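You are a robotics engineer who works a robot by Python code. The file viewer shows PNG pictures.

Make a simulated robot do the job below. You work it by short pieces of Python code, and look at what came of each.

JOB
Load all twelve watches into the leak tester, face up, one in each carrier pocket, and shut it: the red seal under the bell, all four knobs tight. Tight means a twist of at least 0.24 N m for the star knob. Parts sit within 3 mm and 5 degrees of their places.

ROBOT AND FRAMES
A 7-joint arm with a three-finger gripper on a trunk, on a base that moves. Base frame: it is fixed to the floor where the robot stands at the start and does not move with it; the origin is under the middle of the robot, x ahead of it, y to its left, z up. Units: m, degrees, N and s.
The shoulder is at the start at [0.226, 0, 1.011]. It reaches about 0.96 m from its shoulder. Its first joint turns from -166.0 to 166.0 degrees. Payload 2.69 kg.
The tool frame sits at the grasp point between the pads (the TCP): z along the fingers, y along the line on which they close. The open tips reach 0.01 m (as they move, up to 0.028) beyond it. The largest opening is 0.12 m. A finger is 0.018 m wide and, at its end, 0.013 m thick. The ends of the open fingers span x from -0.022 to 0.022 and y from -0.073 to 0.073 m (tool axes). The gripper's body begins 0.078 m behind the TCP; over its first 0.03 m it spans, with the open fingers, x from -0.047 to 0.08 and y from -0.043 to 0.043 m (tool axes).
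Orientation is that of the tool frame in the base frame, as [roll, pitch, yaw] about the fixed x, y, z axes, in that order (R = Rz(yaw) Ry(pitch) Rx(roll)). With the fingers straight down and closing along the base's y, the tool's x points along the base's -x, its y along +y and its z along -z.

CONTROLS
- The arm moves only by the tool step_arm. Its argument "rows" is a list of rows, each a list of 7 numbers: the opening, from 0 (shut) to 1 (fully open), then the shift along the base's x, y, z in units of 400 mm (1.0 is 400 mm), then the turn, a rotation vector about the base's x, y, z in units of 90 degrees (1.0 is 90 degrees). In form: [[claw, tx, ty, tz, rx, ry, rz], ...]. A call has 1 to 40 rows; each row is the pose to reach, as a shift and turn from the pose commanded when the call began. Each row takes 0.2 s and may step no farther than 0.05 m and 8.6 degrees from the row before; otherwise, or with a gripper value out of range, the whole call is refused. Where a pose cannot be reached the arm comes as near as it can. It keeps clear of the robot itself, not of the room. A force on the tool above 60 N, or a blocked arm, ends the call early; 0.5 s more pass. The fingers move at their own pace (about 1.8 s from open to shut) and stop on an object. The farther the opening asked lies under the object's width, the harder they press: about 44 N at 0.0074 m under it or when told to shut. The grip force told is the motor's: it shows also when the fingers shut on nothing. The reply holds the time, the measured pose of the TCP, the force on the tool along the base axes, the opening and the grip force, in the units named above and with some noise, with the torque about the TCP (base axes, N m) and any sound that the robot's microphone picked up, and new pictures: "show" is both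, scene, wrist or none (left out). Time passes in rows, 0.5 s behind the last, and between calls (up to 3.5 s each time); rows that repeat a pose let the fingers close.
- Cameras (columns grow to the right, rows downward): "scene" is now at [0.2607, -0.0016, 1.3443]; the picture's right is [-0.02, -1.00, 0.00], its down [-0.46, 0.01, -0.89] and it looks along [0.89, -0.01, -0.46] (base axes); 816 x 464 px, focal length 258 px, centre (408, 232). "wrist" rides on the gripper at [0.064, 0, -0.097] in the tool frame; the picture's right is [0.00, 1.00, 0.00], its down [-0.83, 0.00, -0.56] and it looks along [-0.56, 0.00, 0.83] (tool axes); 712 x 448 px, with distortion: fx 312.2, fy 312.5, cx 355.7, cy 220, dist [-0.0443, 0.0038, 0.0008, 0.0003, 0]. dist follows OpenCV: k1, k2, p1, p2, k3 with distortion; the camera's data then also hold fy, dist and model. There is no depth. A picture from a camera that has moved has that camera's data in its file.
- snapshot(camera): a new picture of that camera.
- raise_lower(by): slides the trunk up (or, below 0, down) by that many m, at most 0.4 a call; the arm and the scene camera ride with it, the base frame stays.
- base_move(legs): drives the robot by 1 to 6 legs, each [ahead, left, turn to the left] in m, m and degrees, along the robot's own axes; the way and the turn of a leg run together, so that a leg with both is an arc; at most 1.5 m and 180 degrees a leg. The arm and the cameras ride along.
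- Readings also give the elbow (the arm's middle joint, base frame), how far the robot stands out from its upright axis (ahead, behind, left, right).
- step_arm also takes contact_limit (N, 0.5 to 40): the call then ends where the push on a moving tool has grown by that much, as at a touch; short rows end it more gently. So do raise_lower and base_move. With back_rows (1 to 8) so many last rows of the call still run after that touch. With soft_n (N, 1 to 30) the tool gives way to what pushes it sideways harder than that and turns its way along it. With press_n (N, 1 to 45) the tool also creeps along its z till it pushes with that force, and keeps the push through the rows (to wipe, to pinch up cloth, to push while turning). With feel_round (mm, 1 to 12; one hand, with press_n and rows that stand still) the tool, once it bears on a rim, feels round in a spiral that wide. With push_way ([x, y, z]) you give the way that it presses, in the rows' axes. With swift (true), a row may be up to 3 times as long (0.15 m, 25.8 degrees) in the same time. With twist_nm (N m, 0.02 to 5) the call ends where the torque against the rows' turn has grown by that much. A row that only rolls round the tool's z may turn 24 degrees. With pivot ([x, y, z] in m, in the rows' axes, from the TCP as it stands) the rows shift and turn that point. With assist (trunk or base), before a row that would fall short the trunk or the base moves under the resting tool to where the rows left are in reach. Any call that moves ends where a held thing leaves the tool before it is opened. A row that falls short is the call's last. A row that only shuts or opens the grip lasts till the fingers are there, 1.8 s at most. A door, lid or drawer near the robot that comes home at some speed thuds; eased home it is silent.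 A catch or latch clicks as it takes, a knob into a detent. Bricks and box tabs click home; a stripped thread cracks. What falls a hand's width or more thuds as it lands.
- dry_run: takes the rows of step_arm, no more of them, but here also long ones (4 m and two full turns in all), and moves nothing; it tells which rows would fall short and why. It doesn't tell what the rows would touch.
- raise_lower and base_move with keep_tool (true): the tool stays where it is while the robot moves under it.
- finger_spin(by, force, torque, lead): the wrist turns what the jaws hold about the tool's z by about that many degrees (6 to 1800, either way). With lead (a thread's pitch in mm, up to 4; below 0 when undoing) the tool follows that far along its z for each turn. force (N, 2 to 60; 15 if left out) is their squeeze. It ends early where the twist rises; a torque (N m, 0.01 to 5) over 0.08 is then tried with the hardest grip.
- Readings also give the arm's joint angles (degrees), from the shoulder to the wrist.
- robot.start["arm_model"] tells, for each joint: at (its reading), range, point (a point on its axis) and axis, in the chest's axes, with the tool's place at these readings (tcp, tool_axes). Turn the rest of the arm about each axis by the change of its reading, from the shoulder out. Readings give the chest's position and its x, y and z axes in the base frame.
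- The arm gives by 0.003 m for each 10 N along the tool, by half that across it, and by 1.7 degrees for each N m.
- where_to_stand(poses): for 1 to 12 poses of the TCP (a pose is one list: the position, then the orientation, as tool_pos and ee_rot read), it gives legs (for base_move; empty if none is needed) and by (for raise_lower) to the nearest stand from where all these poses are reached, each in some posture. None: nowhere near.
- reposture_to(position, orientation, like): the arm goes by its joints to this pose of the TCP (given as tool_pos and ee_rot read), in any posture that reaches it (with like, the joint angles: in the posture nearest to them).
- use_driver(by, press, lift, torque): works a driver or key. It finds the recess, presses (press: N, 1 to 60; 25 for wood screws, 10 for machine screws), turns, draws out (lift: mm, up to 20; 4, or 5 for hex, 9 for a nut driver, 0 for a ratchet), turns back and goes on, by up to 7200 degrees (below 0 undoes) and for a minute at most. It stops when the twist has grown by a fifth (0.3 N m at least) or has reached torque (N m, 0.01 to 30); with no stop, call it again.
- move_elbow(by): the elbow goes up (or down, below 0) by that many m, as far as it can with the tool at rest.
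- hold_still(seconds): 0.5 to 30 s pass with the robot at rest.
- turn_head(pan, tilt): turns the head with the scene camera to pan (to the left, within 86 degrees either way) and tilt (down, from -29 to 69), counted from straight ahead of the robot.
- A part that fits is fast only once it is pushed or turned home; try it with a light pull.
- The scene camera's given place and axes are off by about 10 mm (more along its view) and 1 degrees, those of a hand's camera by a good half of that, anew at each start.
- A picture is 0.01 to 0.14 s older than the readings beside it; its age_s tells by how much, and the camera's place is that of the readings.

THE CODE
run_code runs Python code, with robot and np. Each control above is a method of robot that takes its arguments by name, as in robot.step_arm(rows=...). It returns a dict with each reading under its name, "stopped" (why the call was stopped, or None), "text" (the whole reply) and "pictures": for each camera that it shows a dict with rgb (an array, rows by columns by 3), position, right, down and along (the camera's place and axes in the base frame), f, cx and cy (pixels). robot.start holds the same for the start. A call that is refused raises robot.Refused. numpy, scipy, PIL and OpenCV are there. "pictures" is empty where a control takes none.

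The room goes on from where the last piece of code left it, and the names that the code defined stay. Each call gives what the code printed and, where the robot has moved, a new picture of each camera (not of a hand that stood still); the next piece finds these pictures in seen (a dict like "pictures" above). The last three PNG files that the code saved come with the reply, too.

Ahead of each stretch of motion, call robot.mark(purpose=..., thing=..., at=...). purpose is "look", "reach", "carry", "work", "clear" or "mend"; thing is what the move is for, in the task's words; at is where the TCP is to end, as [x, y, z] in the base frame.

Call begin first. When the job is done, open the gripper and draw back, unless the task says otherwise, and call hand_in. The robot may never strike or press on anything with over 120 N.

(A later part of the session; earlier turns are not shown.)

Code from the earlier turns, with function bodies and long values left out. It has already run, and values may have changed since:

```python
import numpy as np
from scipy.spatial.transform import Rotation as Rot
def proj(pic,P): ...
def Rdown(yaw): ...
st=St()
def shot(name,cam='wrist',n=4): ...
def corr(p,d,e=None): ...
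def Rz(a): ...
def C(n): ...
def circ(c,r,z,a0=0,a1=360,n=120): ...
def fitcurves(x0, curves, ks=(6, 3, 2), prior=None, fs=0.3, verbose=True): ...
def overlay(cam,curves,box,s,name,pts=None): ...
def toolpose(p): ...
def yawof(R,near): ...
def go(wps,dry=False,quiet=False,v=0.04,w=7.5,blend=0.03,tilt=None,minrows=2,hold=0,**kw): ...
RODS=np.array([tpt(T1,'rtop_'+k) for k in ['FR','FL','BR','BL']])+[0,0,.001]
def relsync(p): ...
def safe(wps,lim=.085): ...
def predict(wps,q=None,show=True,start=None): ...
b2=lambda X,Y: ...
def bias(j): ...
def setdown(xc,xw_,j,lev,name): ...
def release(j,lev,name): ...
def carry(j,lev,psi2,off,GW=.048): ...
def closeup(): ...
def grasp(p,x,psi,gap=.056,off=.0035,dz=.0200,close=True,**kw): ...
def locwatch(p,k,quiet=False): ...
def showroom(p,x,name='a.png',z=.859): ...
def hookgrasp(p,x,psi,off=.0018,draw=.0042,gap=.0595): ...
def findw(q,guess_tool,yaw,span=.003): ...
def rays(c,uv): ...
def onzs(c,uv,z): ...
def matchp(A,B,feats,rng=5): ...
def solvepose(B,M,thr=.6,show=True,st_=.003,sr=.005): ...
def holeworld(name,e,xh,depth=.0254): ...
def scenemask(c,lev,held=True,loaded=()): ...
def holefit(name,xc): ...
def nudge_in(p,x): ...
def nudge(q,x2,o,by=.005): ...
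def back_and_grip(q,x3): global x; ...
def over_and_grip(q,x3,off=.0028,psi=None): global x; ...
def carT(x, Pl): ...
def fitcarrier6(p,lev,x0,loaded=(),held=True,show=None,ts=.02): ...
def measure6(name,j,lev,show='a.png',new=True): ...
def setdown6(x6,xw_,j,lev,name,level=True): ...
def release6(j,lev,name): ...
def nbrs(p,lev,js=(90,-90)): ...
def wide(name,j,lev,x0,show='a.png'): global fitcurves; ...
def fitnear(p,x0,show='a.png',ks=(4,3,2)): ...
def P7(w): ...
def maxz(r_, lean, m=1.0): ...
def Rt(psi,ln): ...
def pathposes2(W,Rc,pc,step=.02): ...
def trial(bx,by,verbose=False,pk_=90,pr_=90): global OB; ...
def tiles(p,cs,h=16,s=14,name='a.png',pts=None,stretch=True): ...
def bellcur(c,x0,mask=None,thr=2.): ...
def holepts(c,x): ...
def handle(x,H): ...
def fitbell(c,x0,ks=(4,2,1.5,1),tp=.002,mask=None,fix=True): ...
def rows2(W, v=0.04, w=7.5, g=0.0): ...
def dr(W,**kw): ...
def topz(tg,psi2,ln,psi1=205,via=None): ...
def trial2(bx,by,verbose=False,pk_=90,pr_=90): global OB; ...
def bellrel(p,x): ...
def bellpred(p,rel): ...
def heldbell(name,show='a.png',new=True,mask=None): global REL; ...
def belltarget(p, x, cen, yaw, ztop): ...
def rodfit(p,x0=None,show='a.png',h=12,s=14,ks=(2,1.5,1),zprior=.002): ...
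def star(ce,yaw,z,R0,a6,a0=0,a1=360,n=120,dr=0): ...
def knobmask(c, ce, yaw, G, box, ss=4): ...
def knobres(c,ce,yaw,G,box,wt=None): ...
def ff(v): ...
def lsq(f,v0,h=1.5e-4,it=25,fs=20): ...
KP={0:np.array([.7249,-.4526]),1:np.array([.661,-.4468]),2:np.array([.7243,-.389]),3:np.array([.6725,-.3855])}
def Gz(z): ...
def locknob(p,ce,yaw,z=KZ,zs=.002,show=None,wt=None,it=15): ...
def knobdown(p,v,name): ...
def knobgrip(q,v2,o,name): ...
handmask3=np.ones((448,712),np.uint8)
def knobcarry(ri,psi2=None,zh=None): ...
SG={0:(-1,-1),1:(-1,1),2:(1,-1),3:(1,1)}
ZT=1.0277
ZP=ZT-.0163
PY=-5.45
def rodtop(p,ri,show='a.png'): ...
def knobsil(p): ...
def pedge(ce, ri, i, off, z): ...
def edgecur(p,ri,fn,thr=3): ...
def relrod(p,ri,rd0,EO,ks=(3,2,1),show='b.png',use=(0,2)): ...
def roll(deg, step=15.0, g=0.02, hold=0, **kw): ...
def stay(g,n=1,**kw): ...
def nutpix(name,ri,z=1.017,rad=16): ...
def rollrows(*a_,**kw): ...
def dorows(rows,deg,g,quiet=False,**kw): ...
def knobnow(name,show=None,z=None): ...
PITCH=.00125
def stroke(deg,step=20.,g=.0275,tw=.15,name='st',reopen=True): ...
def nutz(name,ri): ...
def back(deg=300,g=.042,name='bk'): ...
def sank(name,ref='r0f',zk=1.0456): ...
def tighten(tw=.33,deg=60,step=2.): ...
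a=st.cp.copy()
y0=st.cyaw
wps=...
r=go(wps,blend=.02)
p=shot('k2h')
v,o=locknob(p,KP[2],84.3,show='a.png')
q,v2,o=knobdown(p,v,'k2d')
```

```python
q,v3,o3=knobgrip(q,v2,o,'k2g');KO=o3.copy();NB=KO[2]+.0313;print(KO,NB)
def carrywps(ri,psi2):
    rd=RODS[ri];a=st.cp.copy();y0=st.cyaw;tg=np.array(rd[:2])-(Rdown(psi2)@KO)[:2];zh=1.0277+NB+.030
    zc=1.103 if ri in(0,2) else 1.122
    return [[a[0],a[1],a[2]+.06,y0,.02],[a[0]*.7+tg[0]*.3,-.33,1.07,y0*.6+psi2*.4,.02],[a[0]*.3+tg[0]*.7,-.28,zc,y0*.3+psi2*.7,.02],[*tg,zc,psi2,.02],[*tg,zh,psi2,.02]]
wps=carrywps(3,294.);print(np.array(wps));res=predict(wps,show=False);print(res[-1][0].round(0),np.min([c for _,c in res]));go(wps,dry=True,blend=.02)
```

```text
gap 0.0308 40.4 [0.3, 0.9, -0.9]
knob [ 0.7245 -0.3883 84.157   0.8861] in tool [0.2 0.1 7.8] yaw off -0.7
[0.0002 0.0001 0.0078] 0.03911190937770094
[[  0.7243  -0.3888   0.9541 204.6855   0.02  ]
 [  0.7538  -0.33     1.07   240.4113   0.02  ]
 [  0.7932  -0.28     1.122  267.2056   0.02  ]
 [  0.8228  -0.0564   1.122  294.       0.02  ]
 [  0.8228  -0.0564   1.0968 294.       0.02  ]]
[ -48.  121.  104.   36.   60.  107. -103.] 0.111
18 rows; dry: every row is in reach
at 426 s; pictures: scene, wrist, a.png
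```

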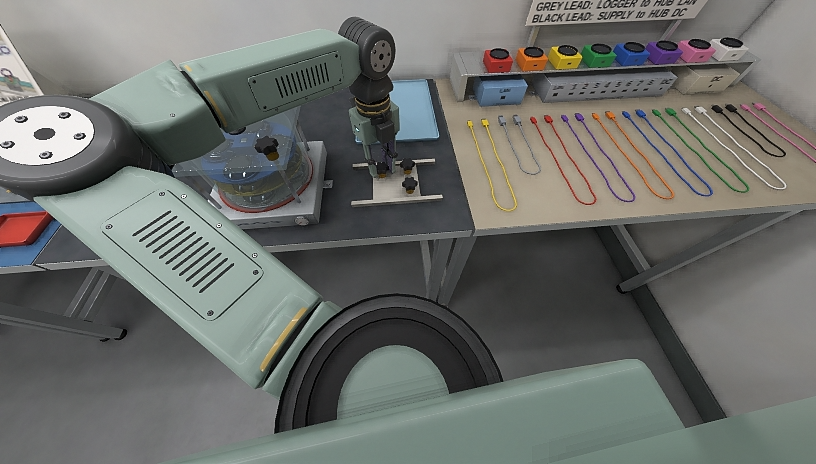

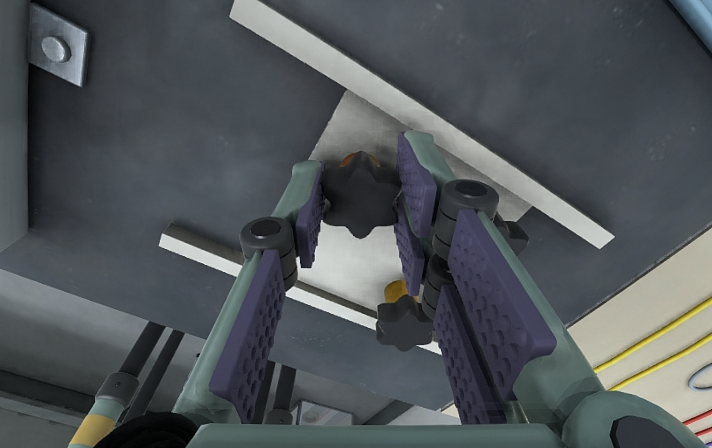

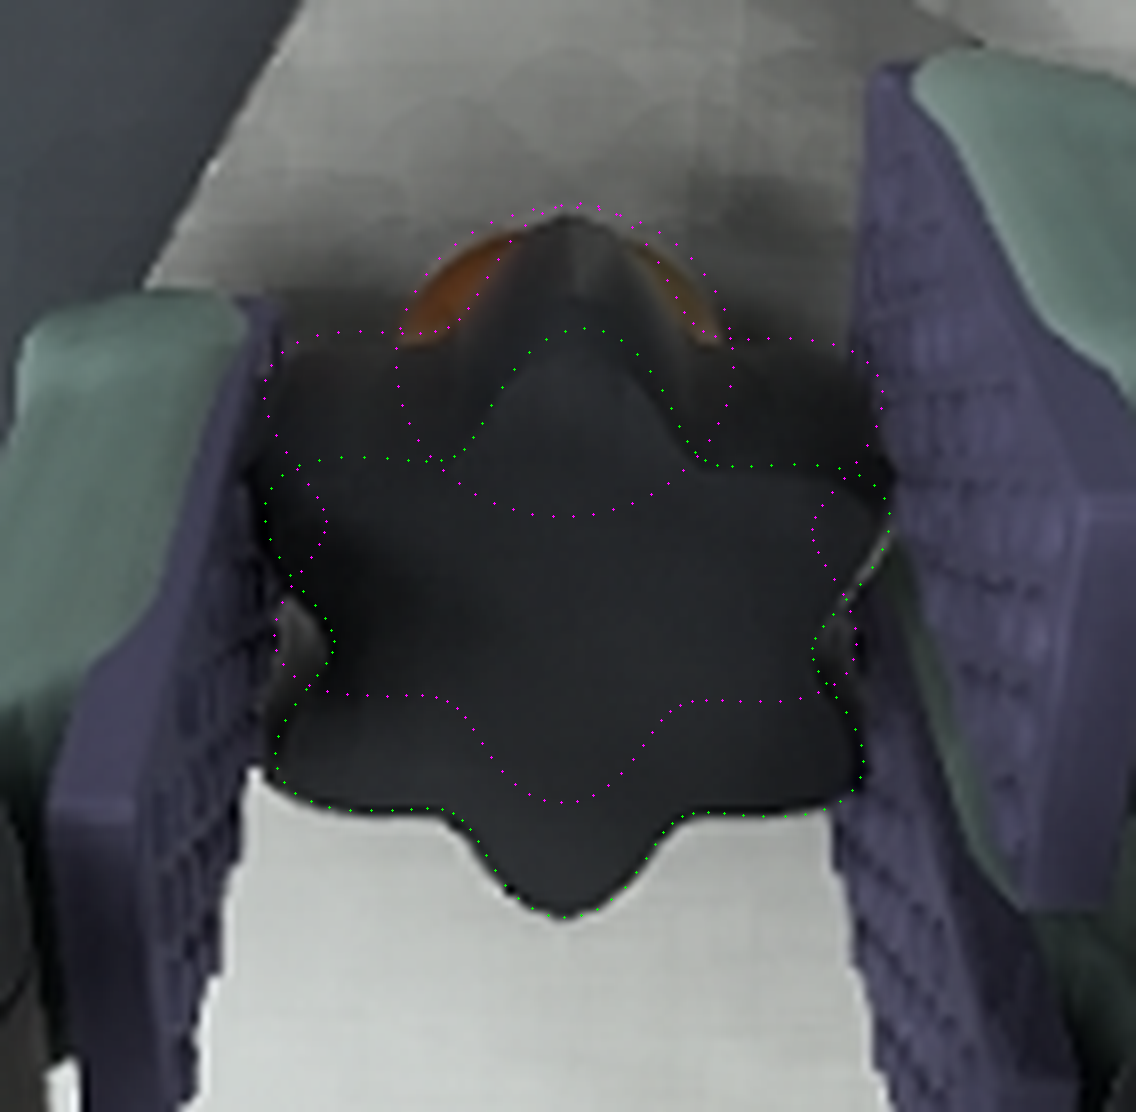

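```python
wps=carrywps(3,335.);wps[1][3]=st.cyaw+35;wps[2][3]=st.cyaw+70
res=predict(wps,show=False);print(res[-1][0].round(0),np.min([c for _,c in res]))
safe(wps,.08)
robot.mark(purpose='carry',thing='star knob',at=[*wps[-1][:2],1.0277+NB-.01])
r=go(wps,blend=.02)
p=shot('k2r');rd=rodtop(p,3)
```

```text
[ -48.  121.  104.   36.   60.  107. -144.] 0.111
predicted clearance 0.111 end q [ -48.  121.  104.   36.   60.  107. -144.]
t 430.6 pos [0.8238, -0.057, 1.098] rot [180.0, -0.1, 155.3] yaw 335.3 F [-0.1, 0.5, -0.2] T [0.0, 0.0, -0.01] gap 0.0308 gf 40.8 
  q [-47.6, 118.0, 95.7, 35.5, 68.7, 109.4, -145.2] elbow [0.5004, -0.1472, 1.2026] stopped None
  extra {"joints allow a turn about the tool's z of": [310.0, -30.0]}
n [21] med res 0.39
rod [ 0.8203 -0.0544] [-2.4591  1.8097]
at 431 s; pictures: scene, wrist, a.png
```

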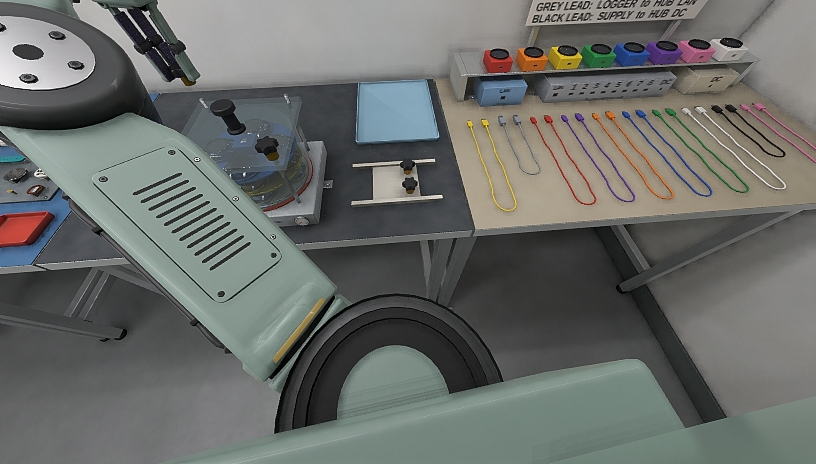

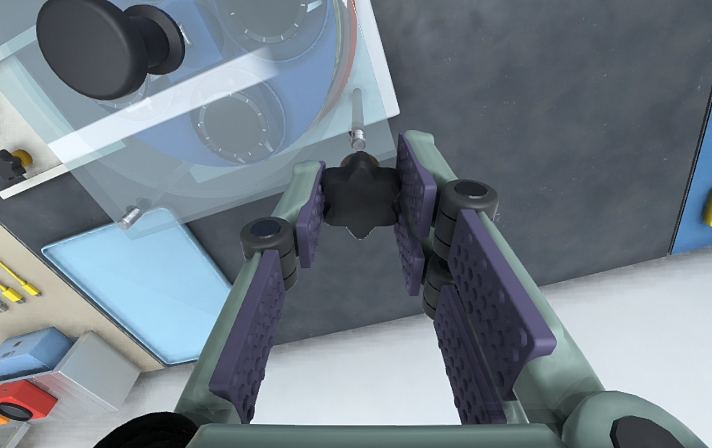

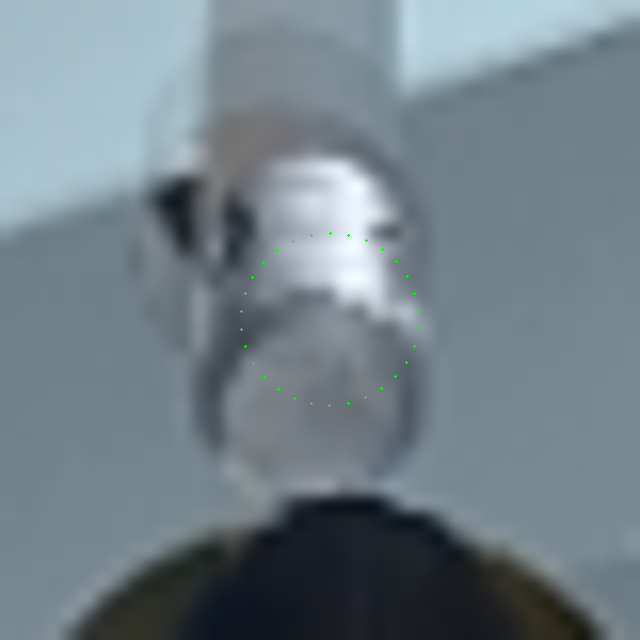

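```python
print(ZT,ZP)
c=C(p);u0=proj(c,np.r_[rd,ZT])[0];print(u0)
from scipy.optimize import least_squares
def unp(c,uv,z,x0): return least_squares(lambda x:proj(c,np.r_[x,z])[0]-uv,x0,x_scale=1e-3).x
x0=unp(c,u0+np.array([-.5,4.8]),ZT,rd);print(x0,(x0-RODS[3][:2])*1000)
overlay(c,[np.r_[circ(x0,.003,ZT,n=30),circ(x0,.004,ZP,n=30),circ(x0,.004,.95,n=30)],np.r_[pedge(x0,3,0,.0205,ZP),pedge(x0,3,1,.0205,ZP),circ(x0,.004,ZT-.001,n=30)]],(310,80,410,190),10,'a.png')
t,R=toolpose(p);P0=t+R@KO;v4,o4=locknob(p,P0[:2],yawof(R,0),P0[2],show='b.png',wt=handmask3)
```

```text
1.0277 1.0114
[359.1316 139.5032]
[ 0.8227 -0.0557] [-0.0999  0.4643]
knob [  0.825   -0.0563 -24.116    1.0881] in tool [-1.2  0.1  9.3] yaw off 0.6
at 431 s; pictures: a.png, b.png
```

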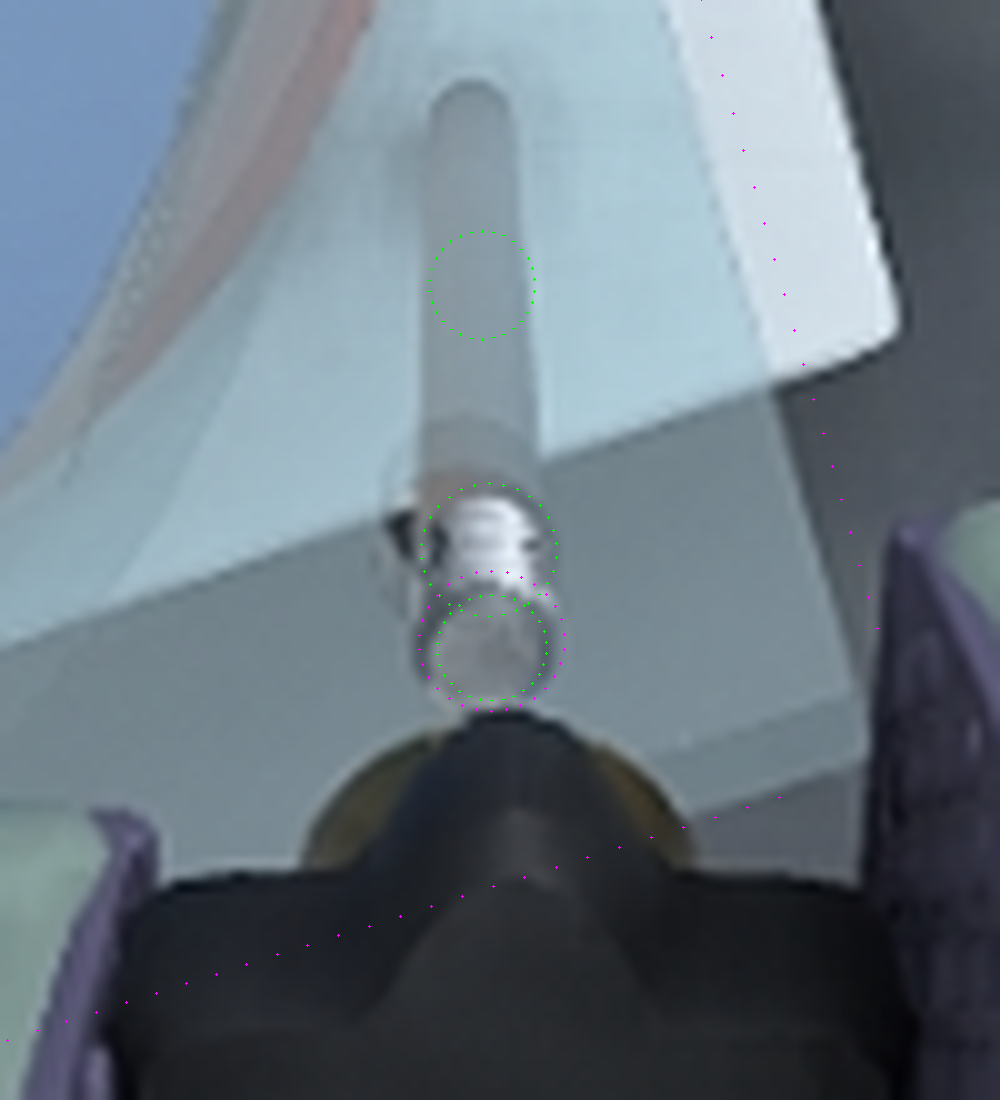

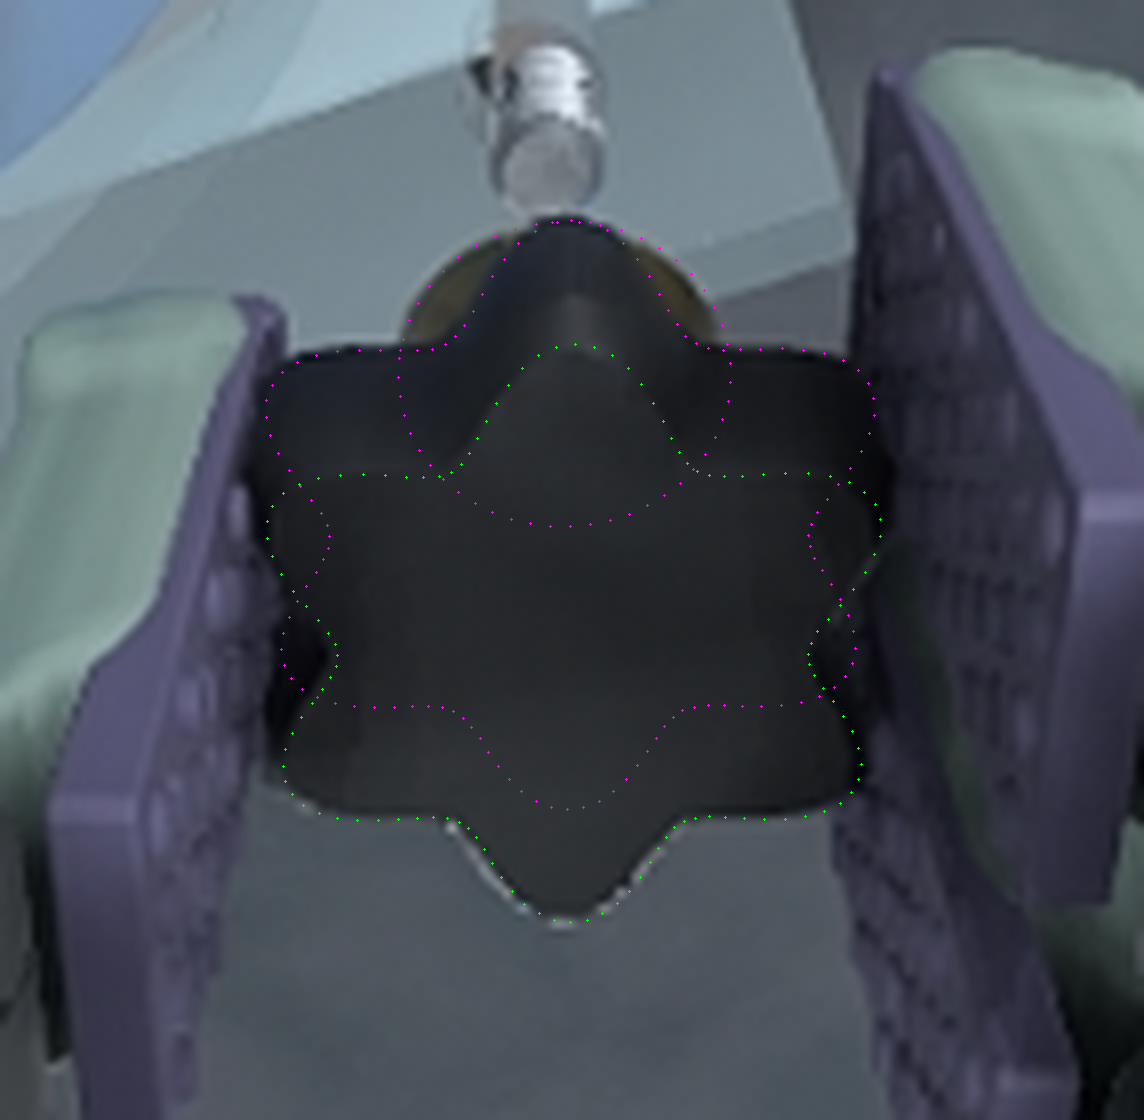

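```python
KO=np.array([-.0009,.0001,.009]);NB=KO[2]+.0313
rd=unp(c,u0+np.array([-.7,4.8]),ZT,rd)
e0=np.array([.0205,.0205,.0186,.0186])
EO=fitcurves(e0,edgecur(p,3,lambda x:(rd,x)),ks=(1.5,1,1),prior=lambda x:(x-e0)/.003);print(EO)
rd1,d=relrod(p,3,rd,EO,show='a.png')
relsync(p)
a=st.cp+d+np.array([0,0,.004]);print(st.cp,a)
r=go([[a[0],a[1],a[2]+.012,st.cyaw,.02],[*a,st.cyaw,.02]],v=.01,blend=.003)
p2=shot('k2r2');rd2,d=relrod(p2,3,rd,EO)
```

```text
n [10, 10, 34, 34] med res 0.18
[0.0198 0.02   0.0187 0.0188]
n [10, 34] med res 0.21
rod [ 0.8226 -0.0558] to go [ -1.99   0.35 -29.4 ]
[ 0.8238 -0.0559  1.0974] [ 0.8218 -0.0556  1.072 ]
t 432.0 pos [0.8225, -0.0559, 1.072] rot [-180.0, 0.0, 155.2] yaw 335.2 F [-0.2, 0.6, -1.3] T [0.01, 0.0, 0.03] gap 0.0308 gf 40.8 
  q [-51.9, 116.7, 94.8, 43.6, 67.8, 105.9, -148.7] elbow [0.4844, -0.1298, 1.1947] stopped None
  extra {"joints allow a turn about the tool's z of": [320.0, -20.0]}
n [0, 31] med res 0.14
rod [ 0.8226 -0.0557] to go [ 1.2   0.17 -2.68]
at 432 s; pictures: scene, wrist, a.png, b.png
```

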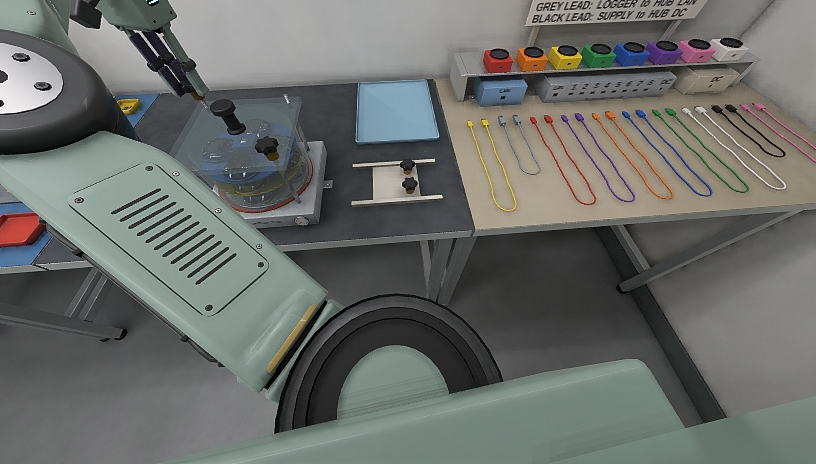

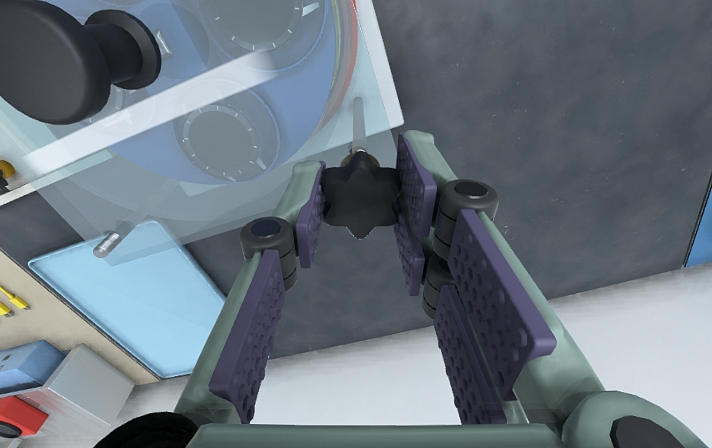

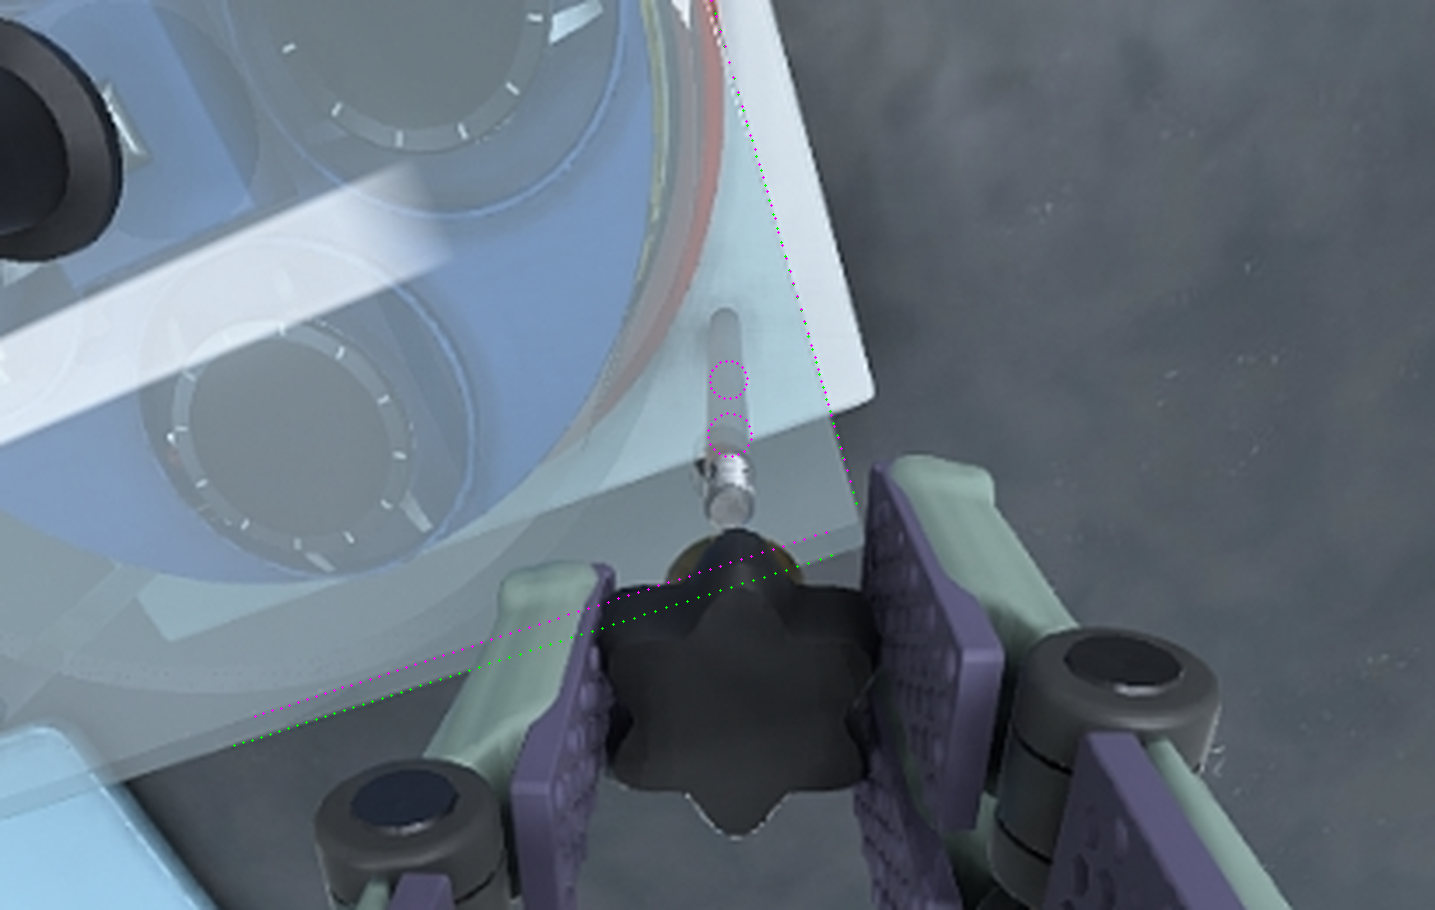

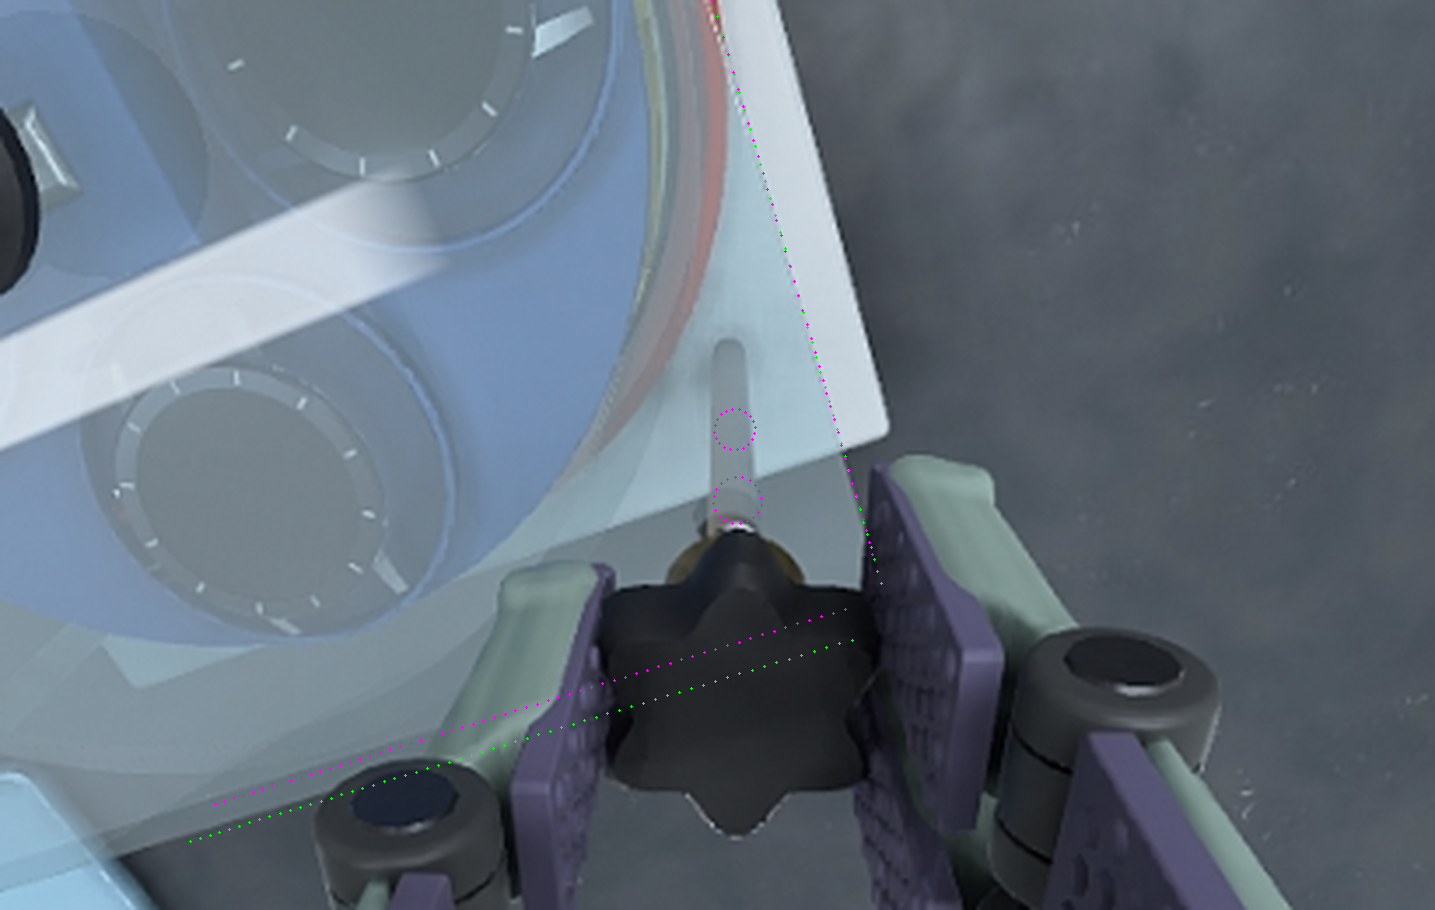

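```python
rd2,d=relrod(p2,3,rd+np.array([-.0022,0]),EO,ks=(2,1.5,1))
print(toolpose(p2)[0],st.r['tool_pos'],toolpose(p)[0])
```

```text
n [0, 32] med res 0.14
rod [ 0.8204 -0.0555] to go [-0.98  0.37 -2.68]
[ 0.8206 -0.0556  1.0707] [0.8225, -0.0559, 1.072] [ 0.8238 -0.0559  1.0974]
at 432 s; pictures: b.png
```

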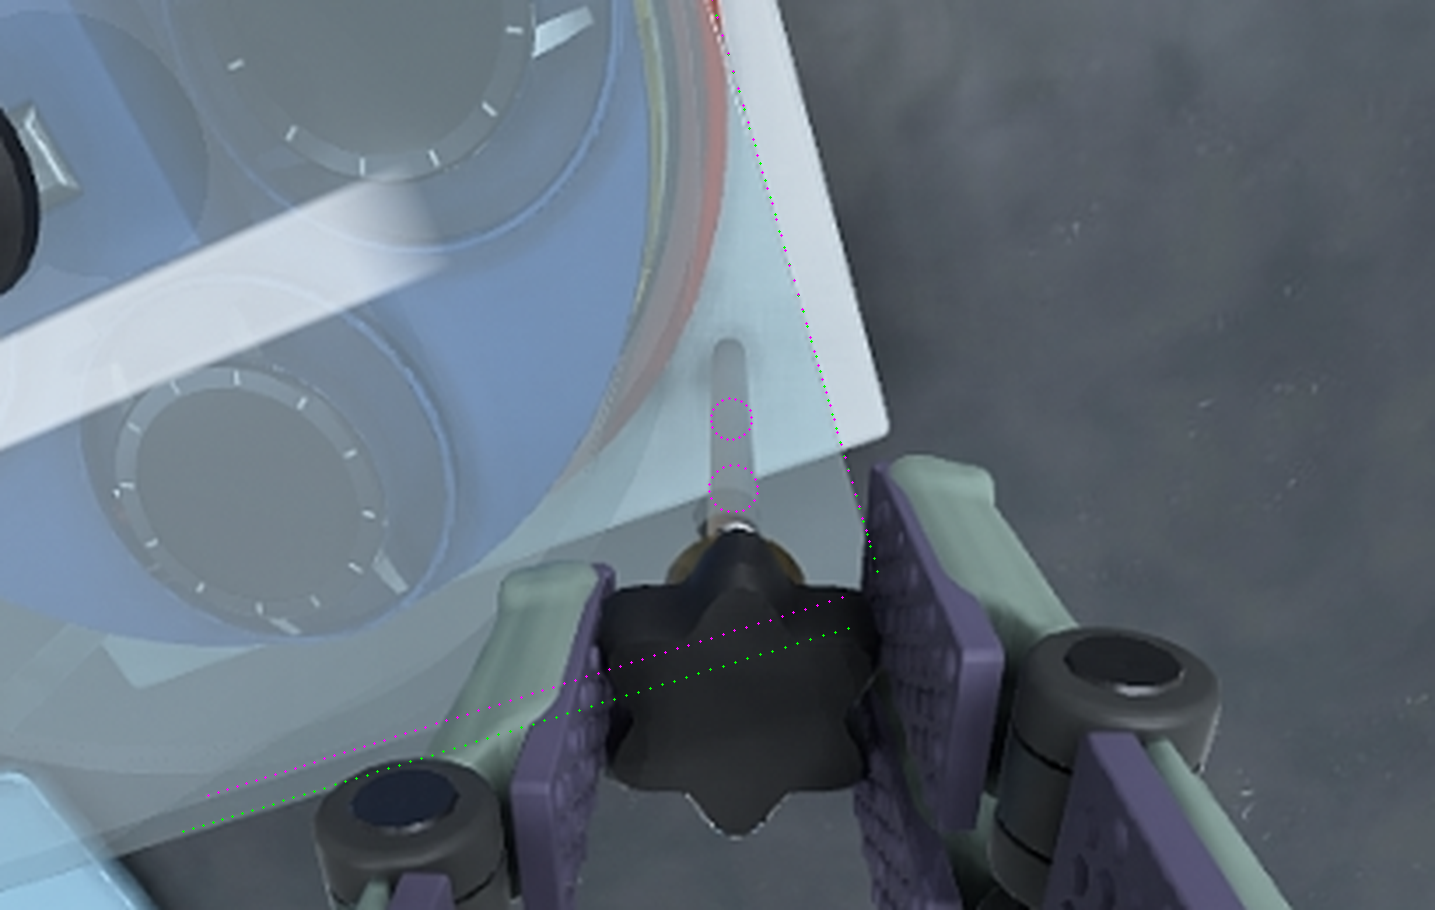

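```python
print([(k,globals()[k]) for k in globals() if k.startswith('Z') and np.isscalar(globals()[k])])
cA=C(p)
for z in (.87,.875,.88,.885,.89): print(z,proj(cA,circ(rd,.004,z,n=24))[:,1].min().round(1))
feats=[(128,218,1.022,12,10),(88,48,1.059,52,48),(230,128,.975,30,28),(396,108,.88,8,10),(357,92,.88,7,7),(372,70,1.0114,4,12),(190,226,1.008,14,7),(192,179,.88,9,7),(126,238,1.008,10,7),(175,45,1.014,12,22),(680,250,.845,14,12),(48,247,.86,10,10)]
M=matchp(cA,C(p2),feats,rng=6);e=solvepose(C(p2),M)
t,R=toolpose(p2)
```

```text
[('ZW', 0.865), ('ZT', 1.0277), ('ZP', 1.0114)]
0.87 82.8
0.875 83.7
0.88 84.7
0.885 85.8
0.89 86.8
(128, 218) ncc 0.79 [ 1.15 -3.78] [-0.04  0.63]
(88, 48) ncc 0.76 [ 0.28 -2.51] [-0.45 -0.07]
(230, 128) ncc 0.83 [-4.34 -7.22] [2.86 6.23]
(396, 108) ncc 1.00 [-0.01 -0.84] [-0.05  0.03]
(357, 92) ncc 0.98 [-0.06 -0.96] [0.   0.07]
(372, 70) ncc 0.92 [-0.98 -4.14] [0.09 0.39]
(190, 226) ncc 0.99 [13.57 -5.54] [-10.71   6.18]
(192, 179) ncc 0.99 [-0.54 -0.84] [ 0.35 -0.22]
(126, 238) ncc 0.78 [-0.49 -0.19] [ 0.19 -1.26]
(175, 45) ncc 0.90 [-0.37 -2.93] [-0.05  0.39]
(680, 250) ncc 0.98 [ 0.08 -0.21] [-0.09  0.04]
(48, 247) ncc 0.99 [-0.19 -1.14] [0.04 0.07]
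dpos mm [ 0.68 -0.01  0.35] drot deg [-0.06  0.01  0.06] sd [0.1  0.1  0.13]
at 432 s; pictures: none, as the robot has not moved
```

```python
feats=[(128,218,1.022,12,10),(88,48,1.059,52,48),(396,108,.893,8,10),(357,92,.893,7,7),(372,70,1.0114,4,12),(192,179,.893,9,7),(175,45,1.014,12,22),(680,250,.845,14,12),(48,247,.86,10,10),(240,15,.98,30,12)]
M=matchp(cA,C(p2),feats,rng=5);e=solvepose(C(p2),M)
c2=corr(C(p2),np.zeros(6),e)
def pedge2(ce,ri,i,off,z,s0=.012,s1=-.15):
    sx,sy=SG[ri];s=np.linspace(s0,s1,60)
    L=np.c_[np.full(60,sx*off),sy*s] if i==0 else np.c_[sx*s,np.full(60,sy*off)]
    return np.c_[L@Rz(PY)[:2,:2].T+ce[:2],np.full(60,z)]
overlay(c2,[np.r_[pedge2(rd,3,0,EO[0],ZP),pedge2(rd,3,1,EO[2],ZP),circ(rd,.004,ZP,n=20)],np.r_[pedge2(rd,3,0,EO[1],ZP-.0115),circ(rd,.004,.893,n=20)]],(90,60,430,280),4.5,'a.png')
overlay(cA,[np.r_[pedge2(rd,3,0,EO[0],ZP),pedge2(rd,3,1,EO[2],ZP),circ(rd,.004,ZP,n=20)],np.r_[pedge2(rd,3,0,EO[1],ZP-.0115),circ(rd,.004,.893,n=20)]],(90,60,430,280),4.5,'b.png')
t,R=toolpose(p2);Re=Rot.from_rotvec(e[3:]).as_matrix();cp=np.array(C(p2)['position']);nut=t+R@(KO+[0,0,.0313]);nut=cp+e[:3]+Re@(nut-cp);print((np.r_[rd,ZT]-nut)*1000)
```

```text
(128, 218) ncc 0.79 [ 1.15 -3.78] [-0.34  0.17]
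(88, 48) ncc 0.76 [ 0.28 -2.51] [-0.06 -1.48]
(396, 108) ncc 1.00 [-0.22 -1.37] [0.02 0.03]
(357, 92) ncc 0.98 [-0.12 -1.43] [-0.05  0.03]
(372, 70) ncc 0.92 [-0.98 -4.14] [0.06 0.22]
(192, 179) ncc 0.99 [-0.12 -1.49] [-0.02  0.09]
(175, 45) ncc 0.90 [-0.37 -2.93] [ 0.11 -0.02]
(680, 250) ncc 0.98 [ 0.08 -0.21] [-0.02 -0.06]
(48, 247) ncc 0.99 [-0.19 -1.14] [ 0.15 -0.06]
(240, 15) ncc 0.92 [-0.14 -2.43] [-0.08 -0.  ]
dpos mm [ 1.23 -0.09  0.82] drot deg [-0.04  0.06  0.03] sd [0.16 0.1  0.12]
[ 0.0929  0.2126 -3.445 ]
at 432 s; pictures: a.png, b.png
```

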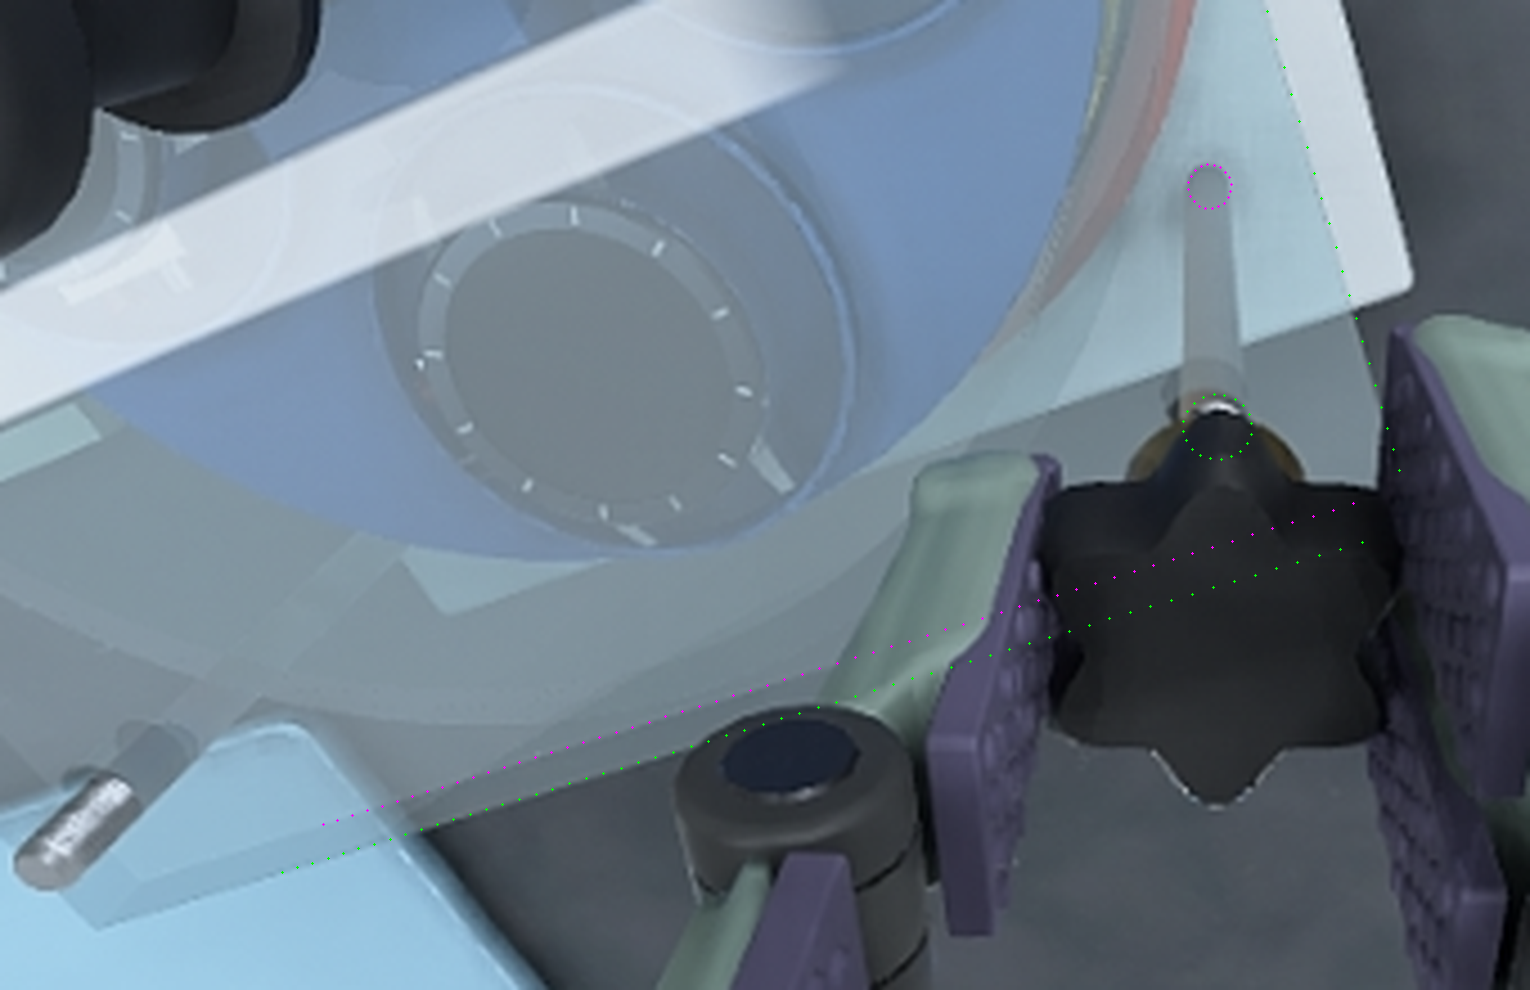

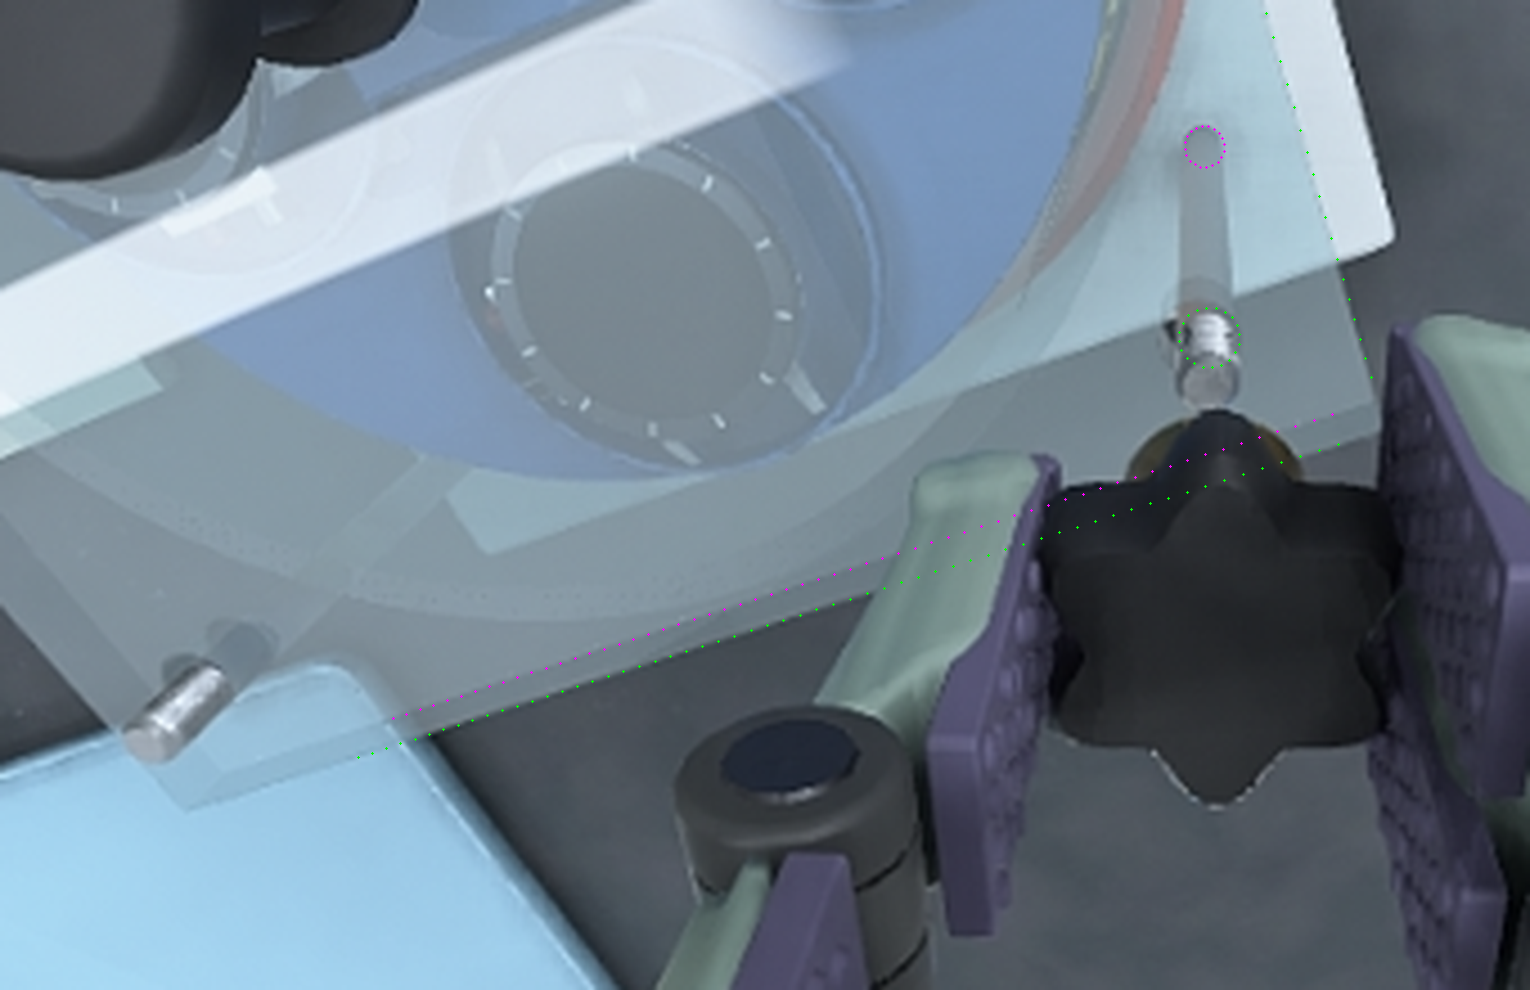

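```python
a=st.cp+np.array([.0001,.0002,-.0185]);z0=st.cp[2]
r=go([[*a,st.cyaw,.02]],v=.0016,contact_limit=4);print(z0,st.cp,(z0-st.cp[2])*1000)
q,v3,o3=knobnow('k2on','a.png')
```

```text
t 435.1 pos [0.8205, -0.0564, 1.0569] rot [179.9, -0.1, 155.2] yaw 335.2 F [0.9, 0.1, 0.2] T [0.03, -0.01, 0.01] gap 0.0308 gf 40.5 
  q [-53.1, 115.9, 94.8, 46.3, 67.8, 104.4, -149.9] elbow [0.4821, -0.1222, 1.1891] stopped stopped in row 13: the force on the tool changed by as much as was asked; the commanded pose now lies on the row's line, as far along as the tool got
  extra {"joints allow a turn about the tool's z of": [320.0, -20.0], 'stopped in row 13': "the force on the tool changed by as much as was asked; the commanded pose now lies on the row's line, as far along as the tool got"}
1.0720013109964464 [ 0.8216 -0.0552  1.0572] 14.81797274811214
knob [  0.8212  -0.0548 -24.8427   1.0511] in tool [0.6 0.1 6.1] yaw off -0.1
at 435 s; pictures: scene, wrist, a.png
```

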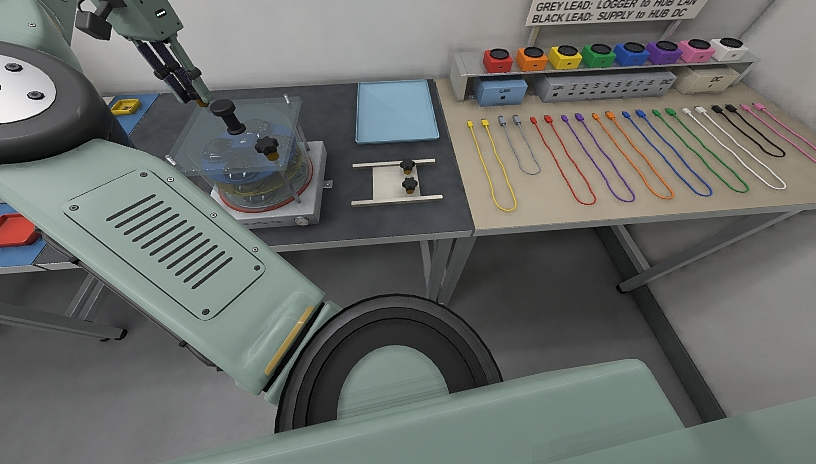

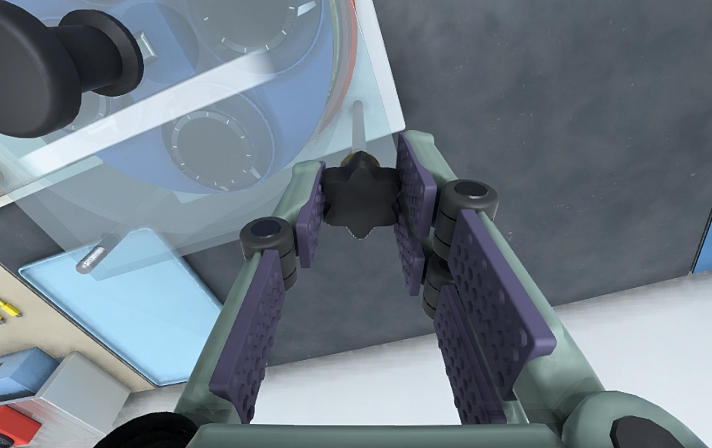

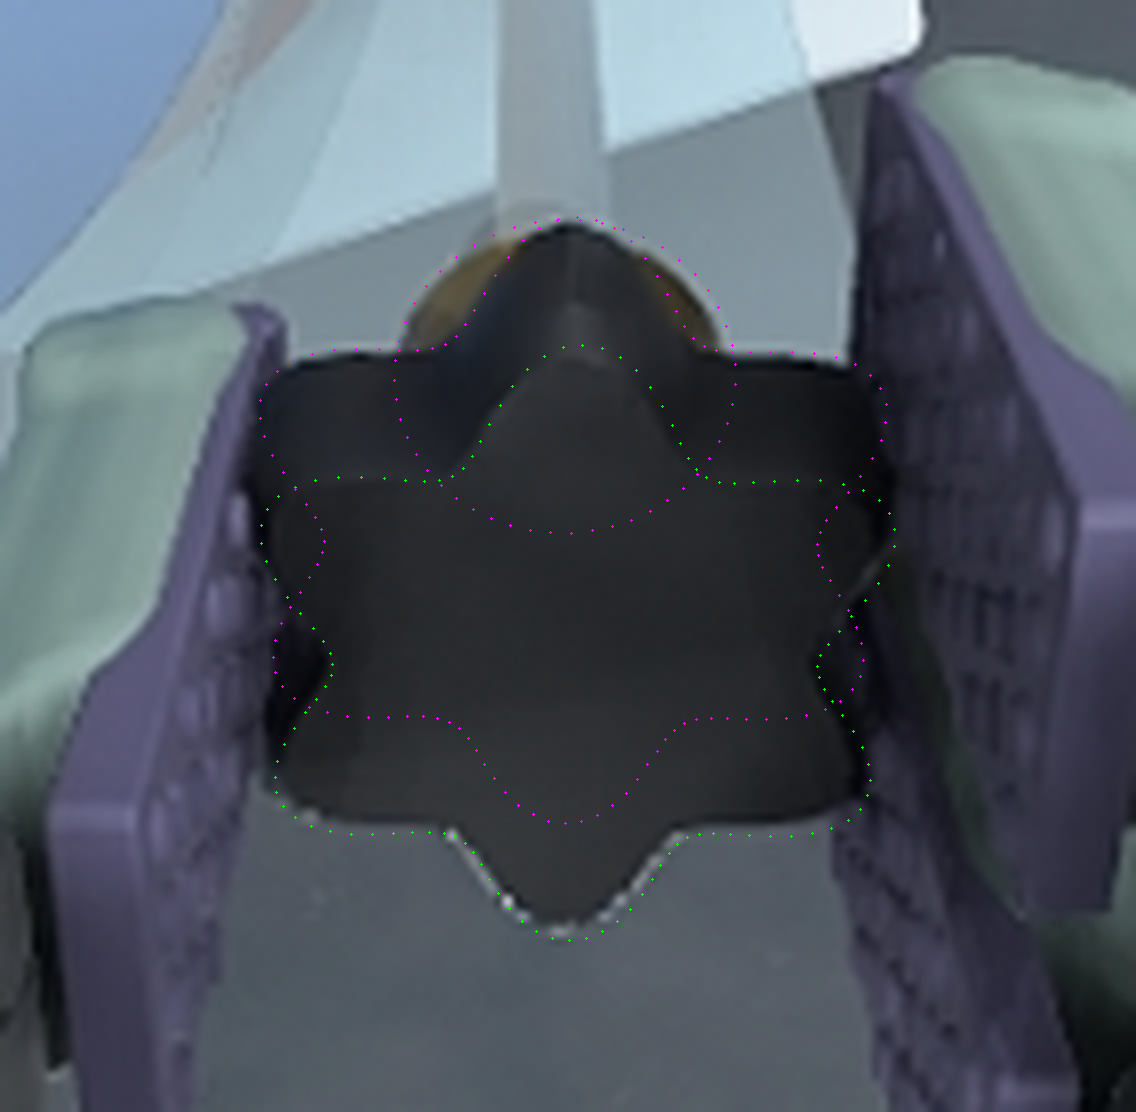

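```python
def startthread(deg=300,step=15,pre=.0012,tw=.2):
    rows=rollrows(deg,step,.02,dz=-PITCH*deg/360)
    for i,r_ in enumerate(rows): r_[3]-=pre*min(1,(i+1)/2)/.4
    y0=st.cyaw;r=dorows(rows,deg,.02,twist_nm=tw);print('turned %.0f'%(y0-st.cyaw));return r
robot.mark(purpose='work',thing='star knob',at=[*st.cp[:2],1.052])
z0=st.cp[2];r=startthread();print(z0,st.cp)
```

```text
t 439.6 pos [0.8223, -0.0572, 1.0559] rot [-179.9, 0.0, -145.0] yaw 35.0 F [1.7, -0.9, 3.6] T [-0.01, 0.05, 0.02] gap 0.0308 gf 41.3 
  q [-53.0, 109.6, 80.4, 46.6, 81.5, 110.2, 148.4] elbow [0.489, -0.1113, 1.1639] stopped None
  extra {"joints allow a turn about the tool's z of": [20.0, -320.0]}
turned 300
1.0571833382483342 [ 0.8221 -0.0568  1.0576]
at 440 s; pictures: scene, wrist
```

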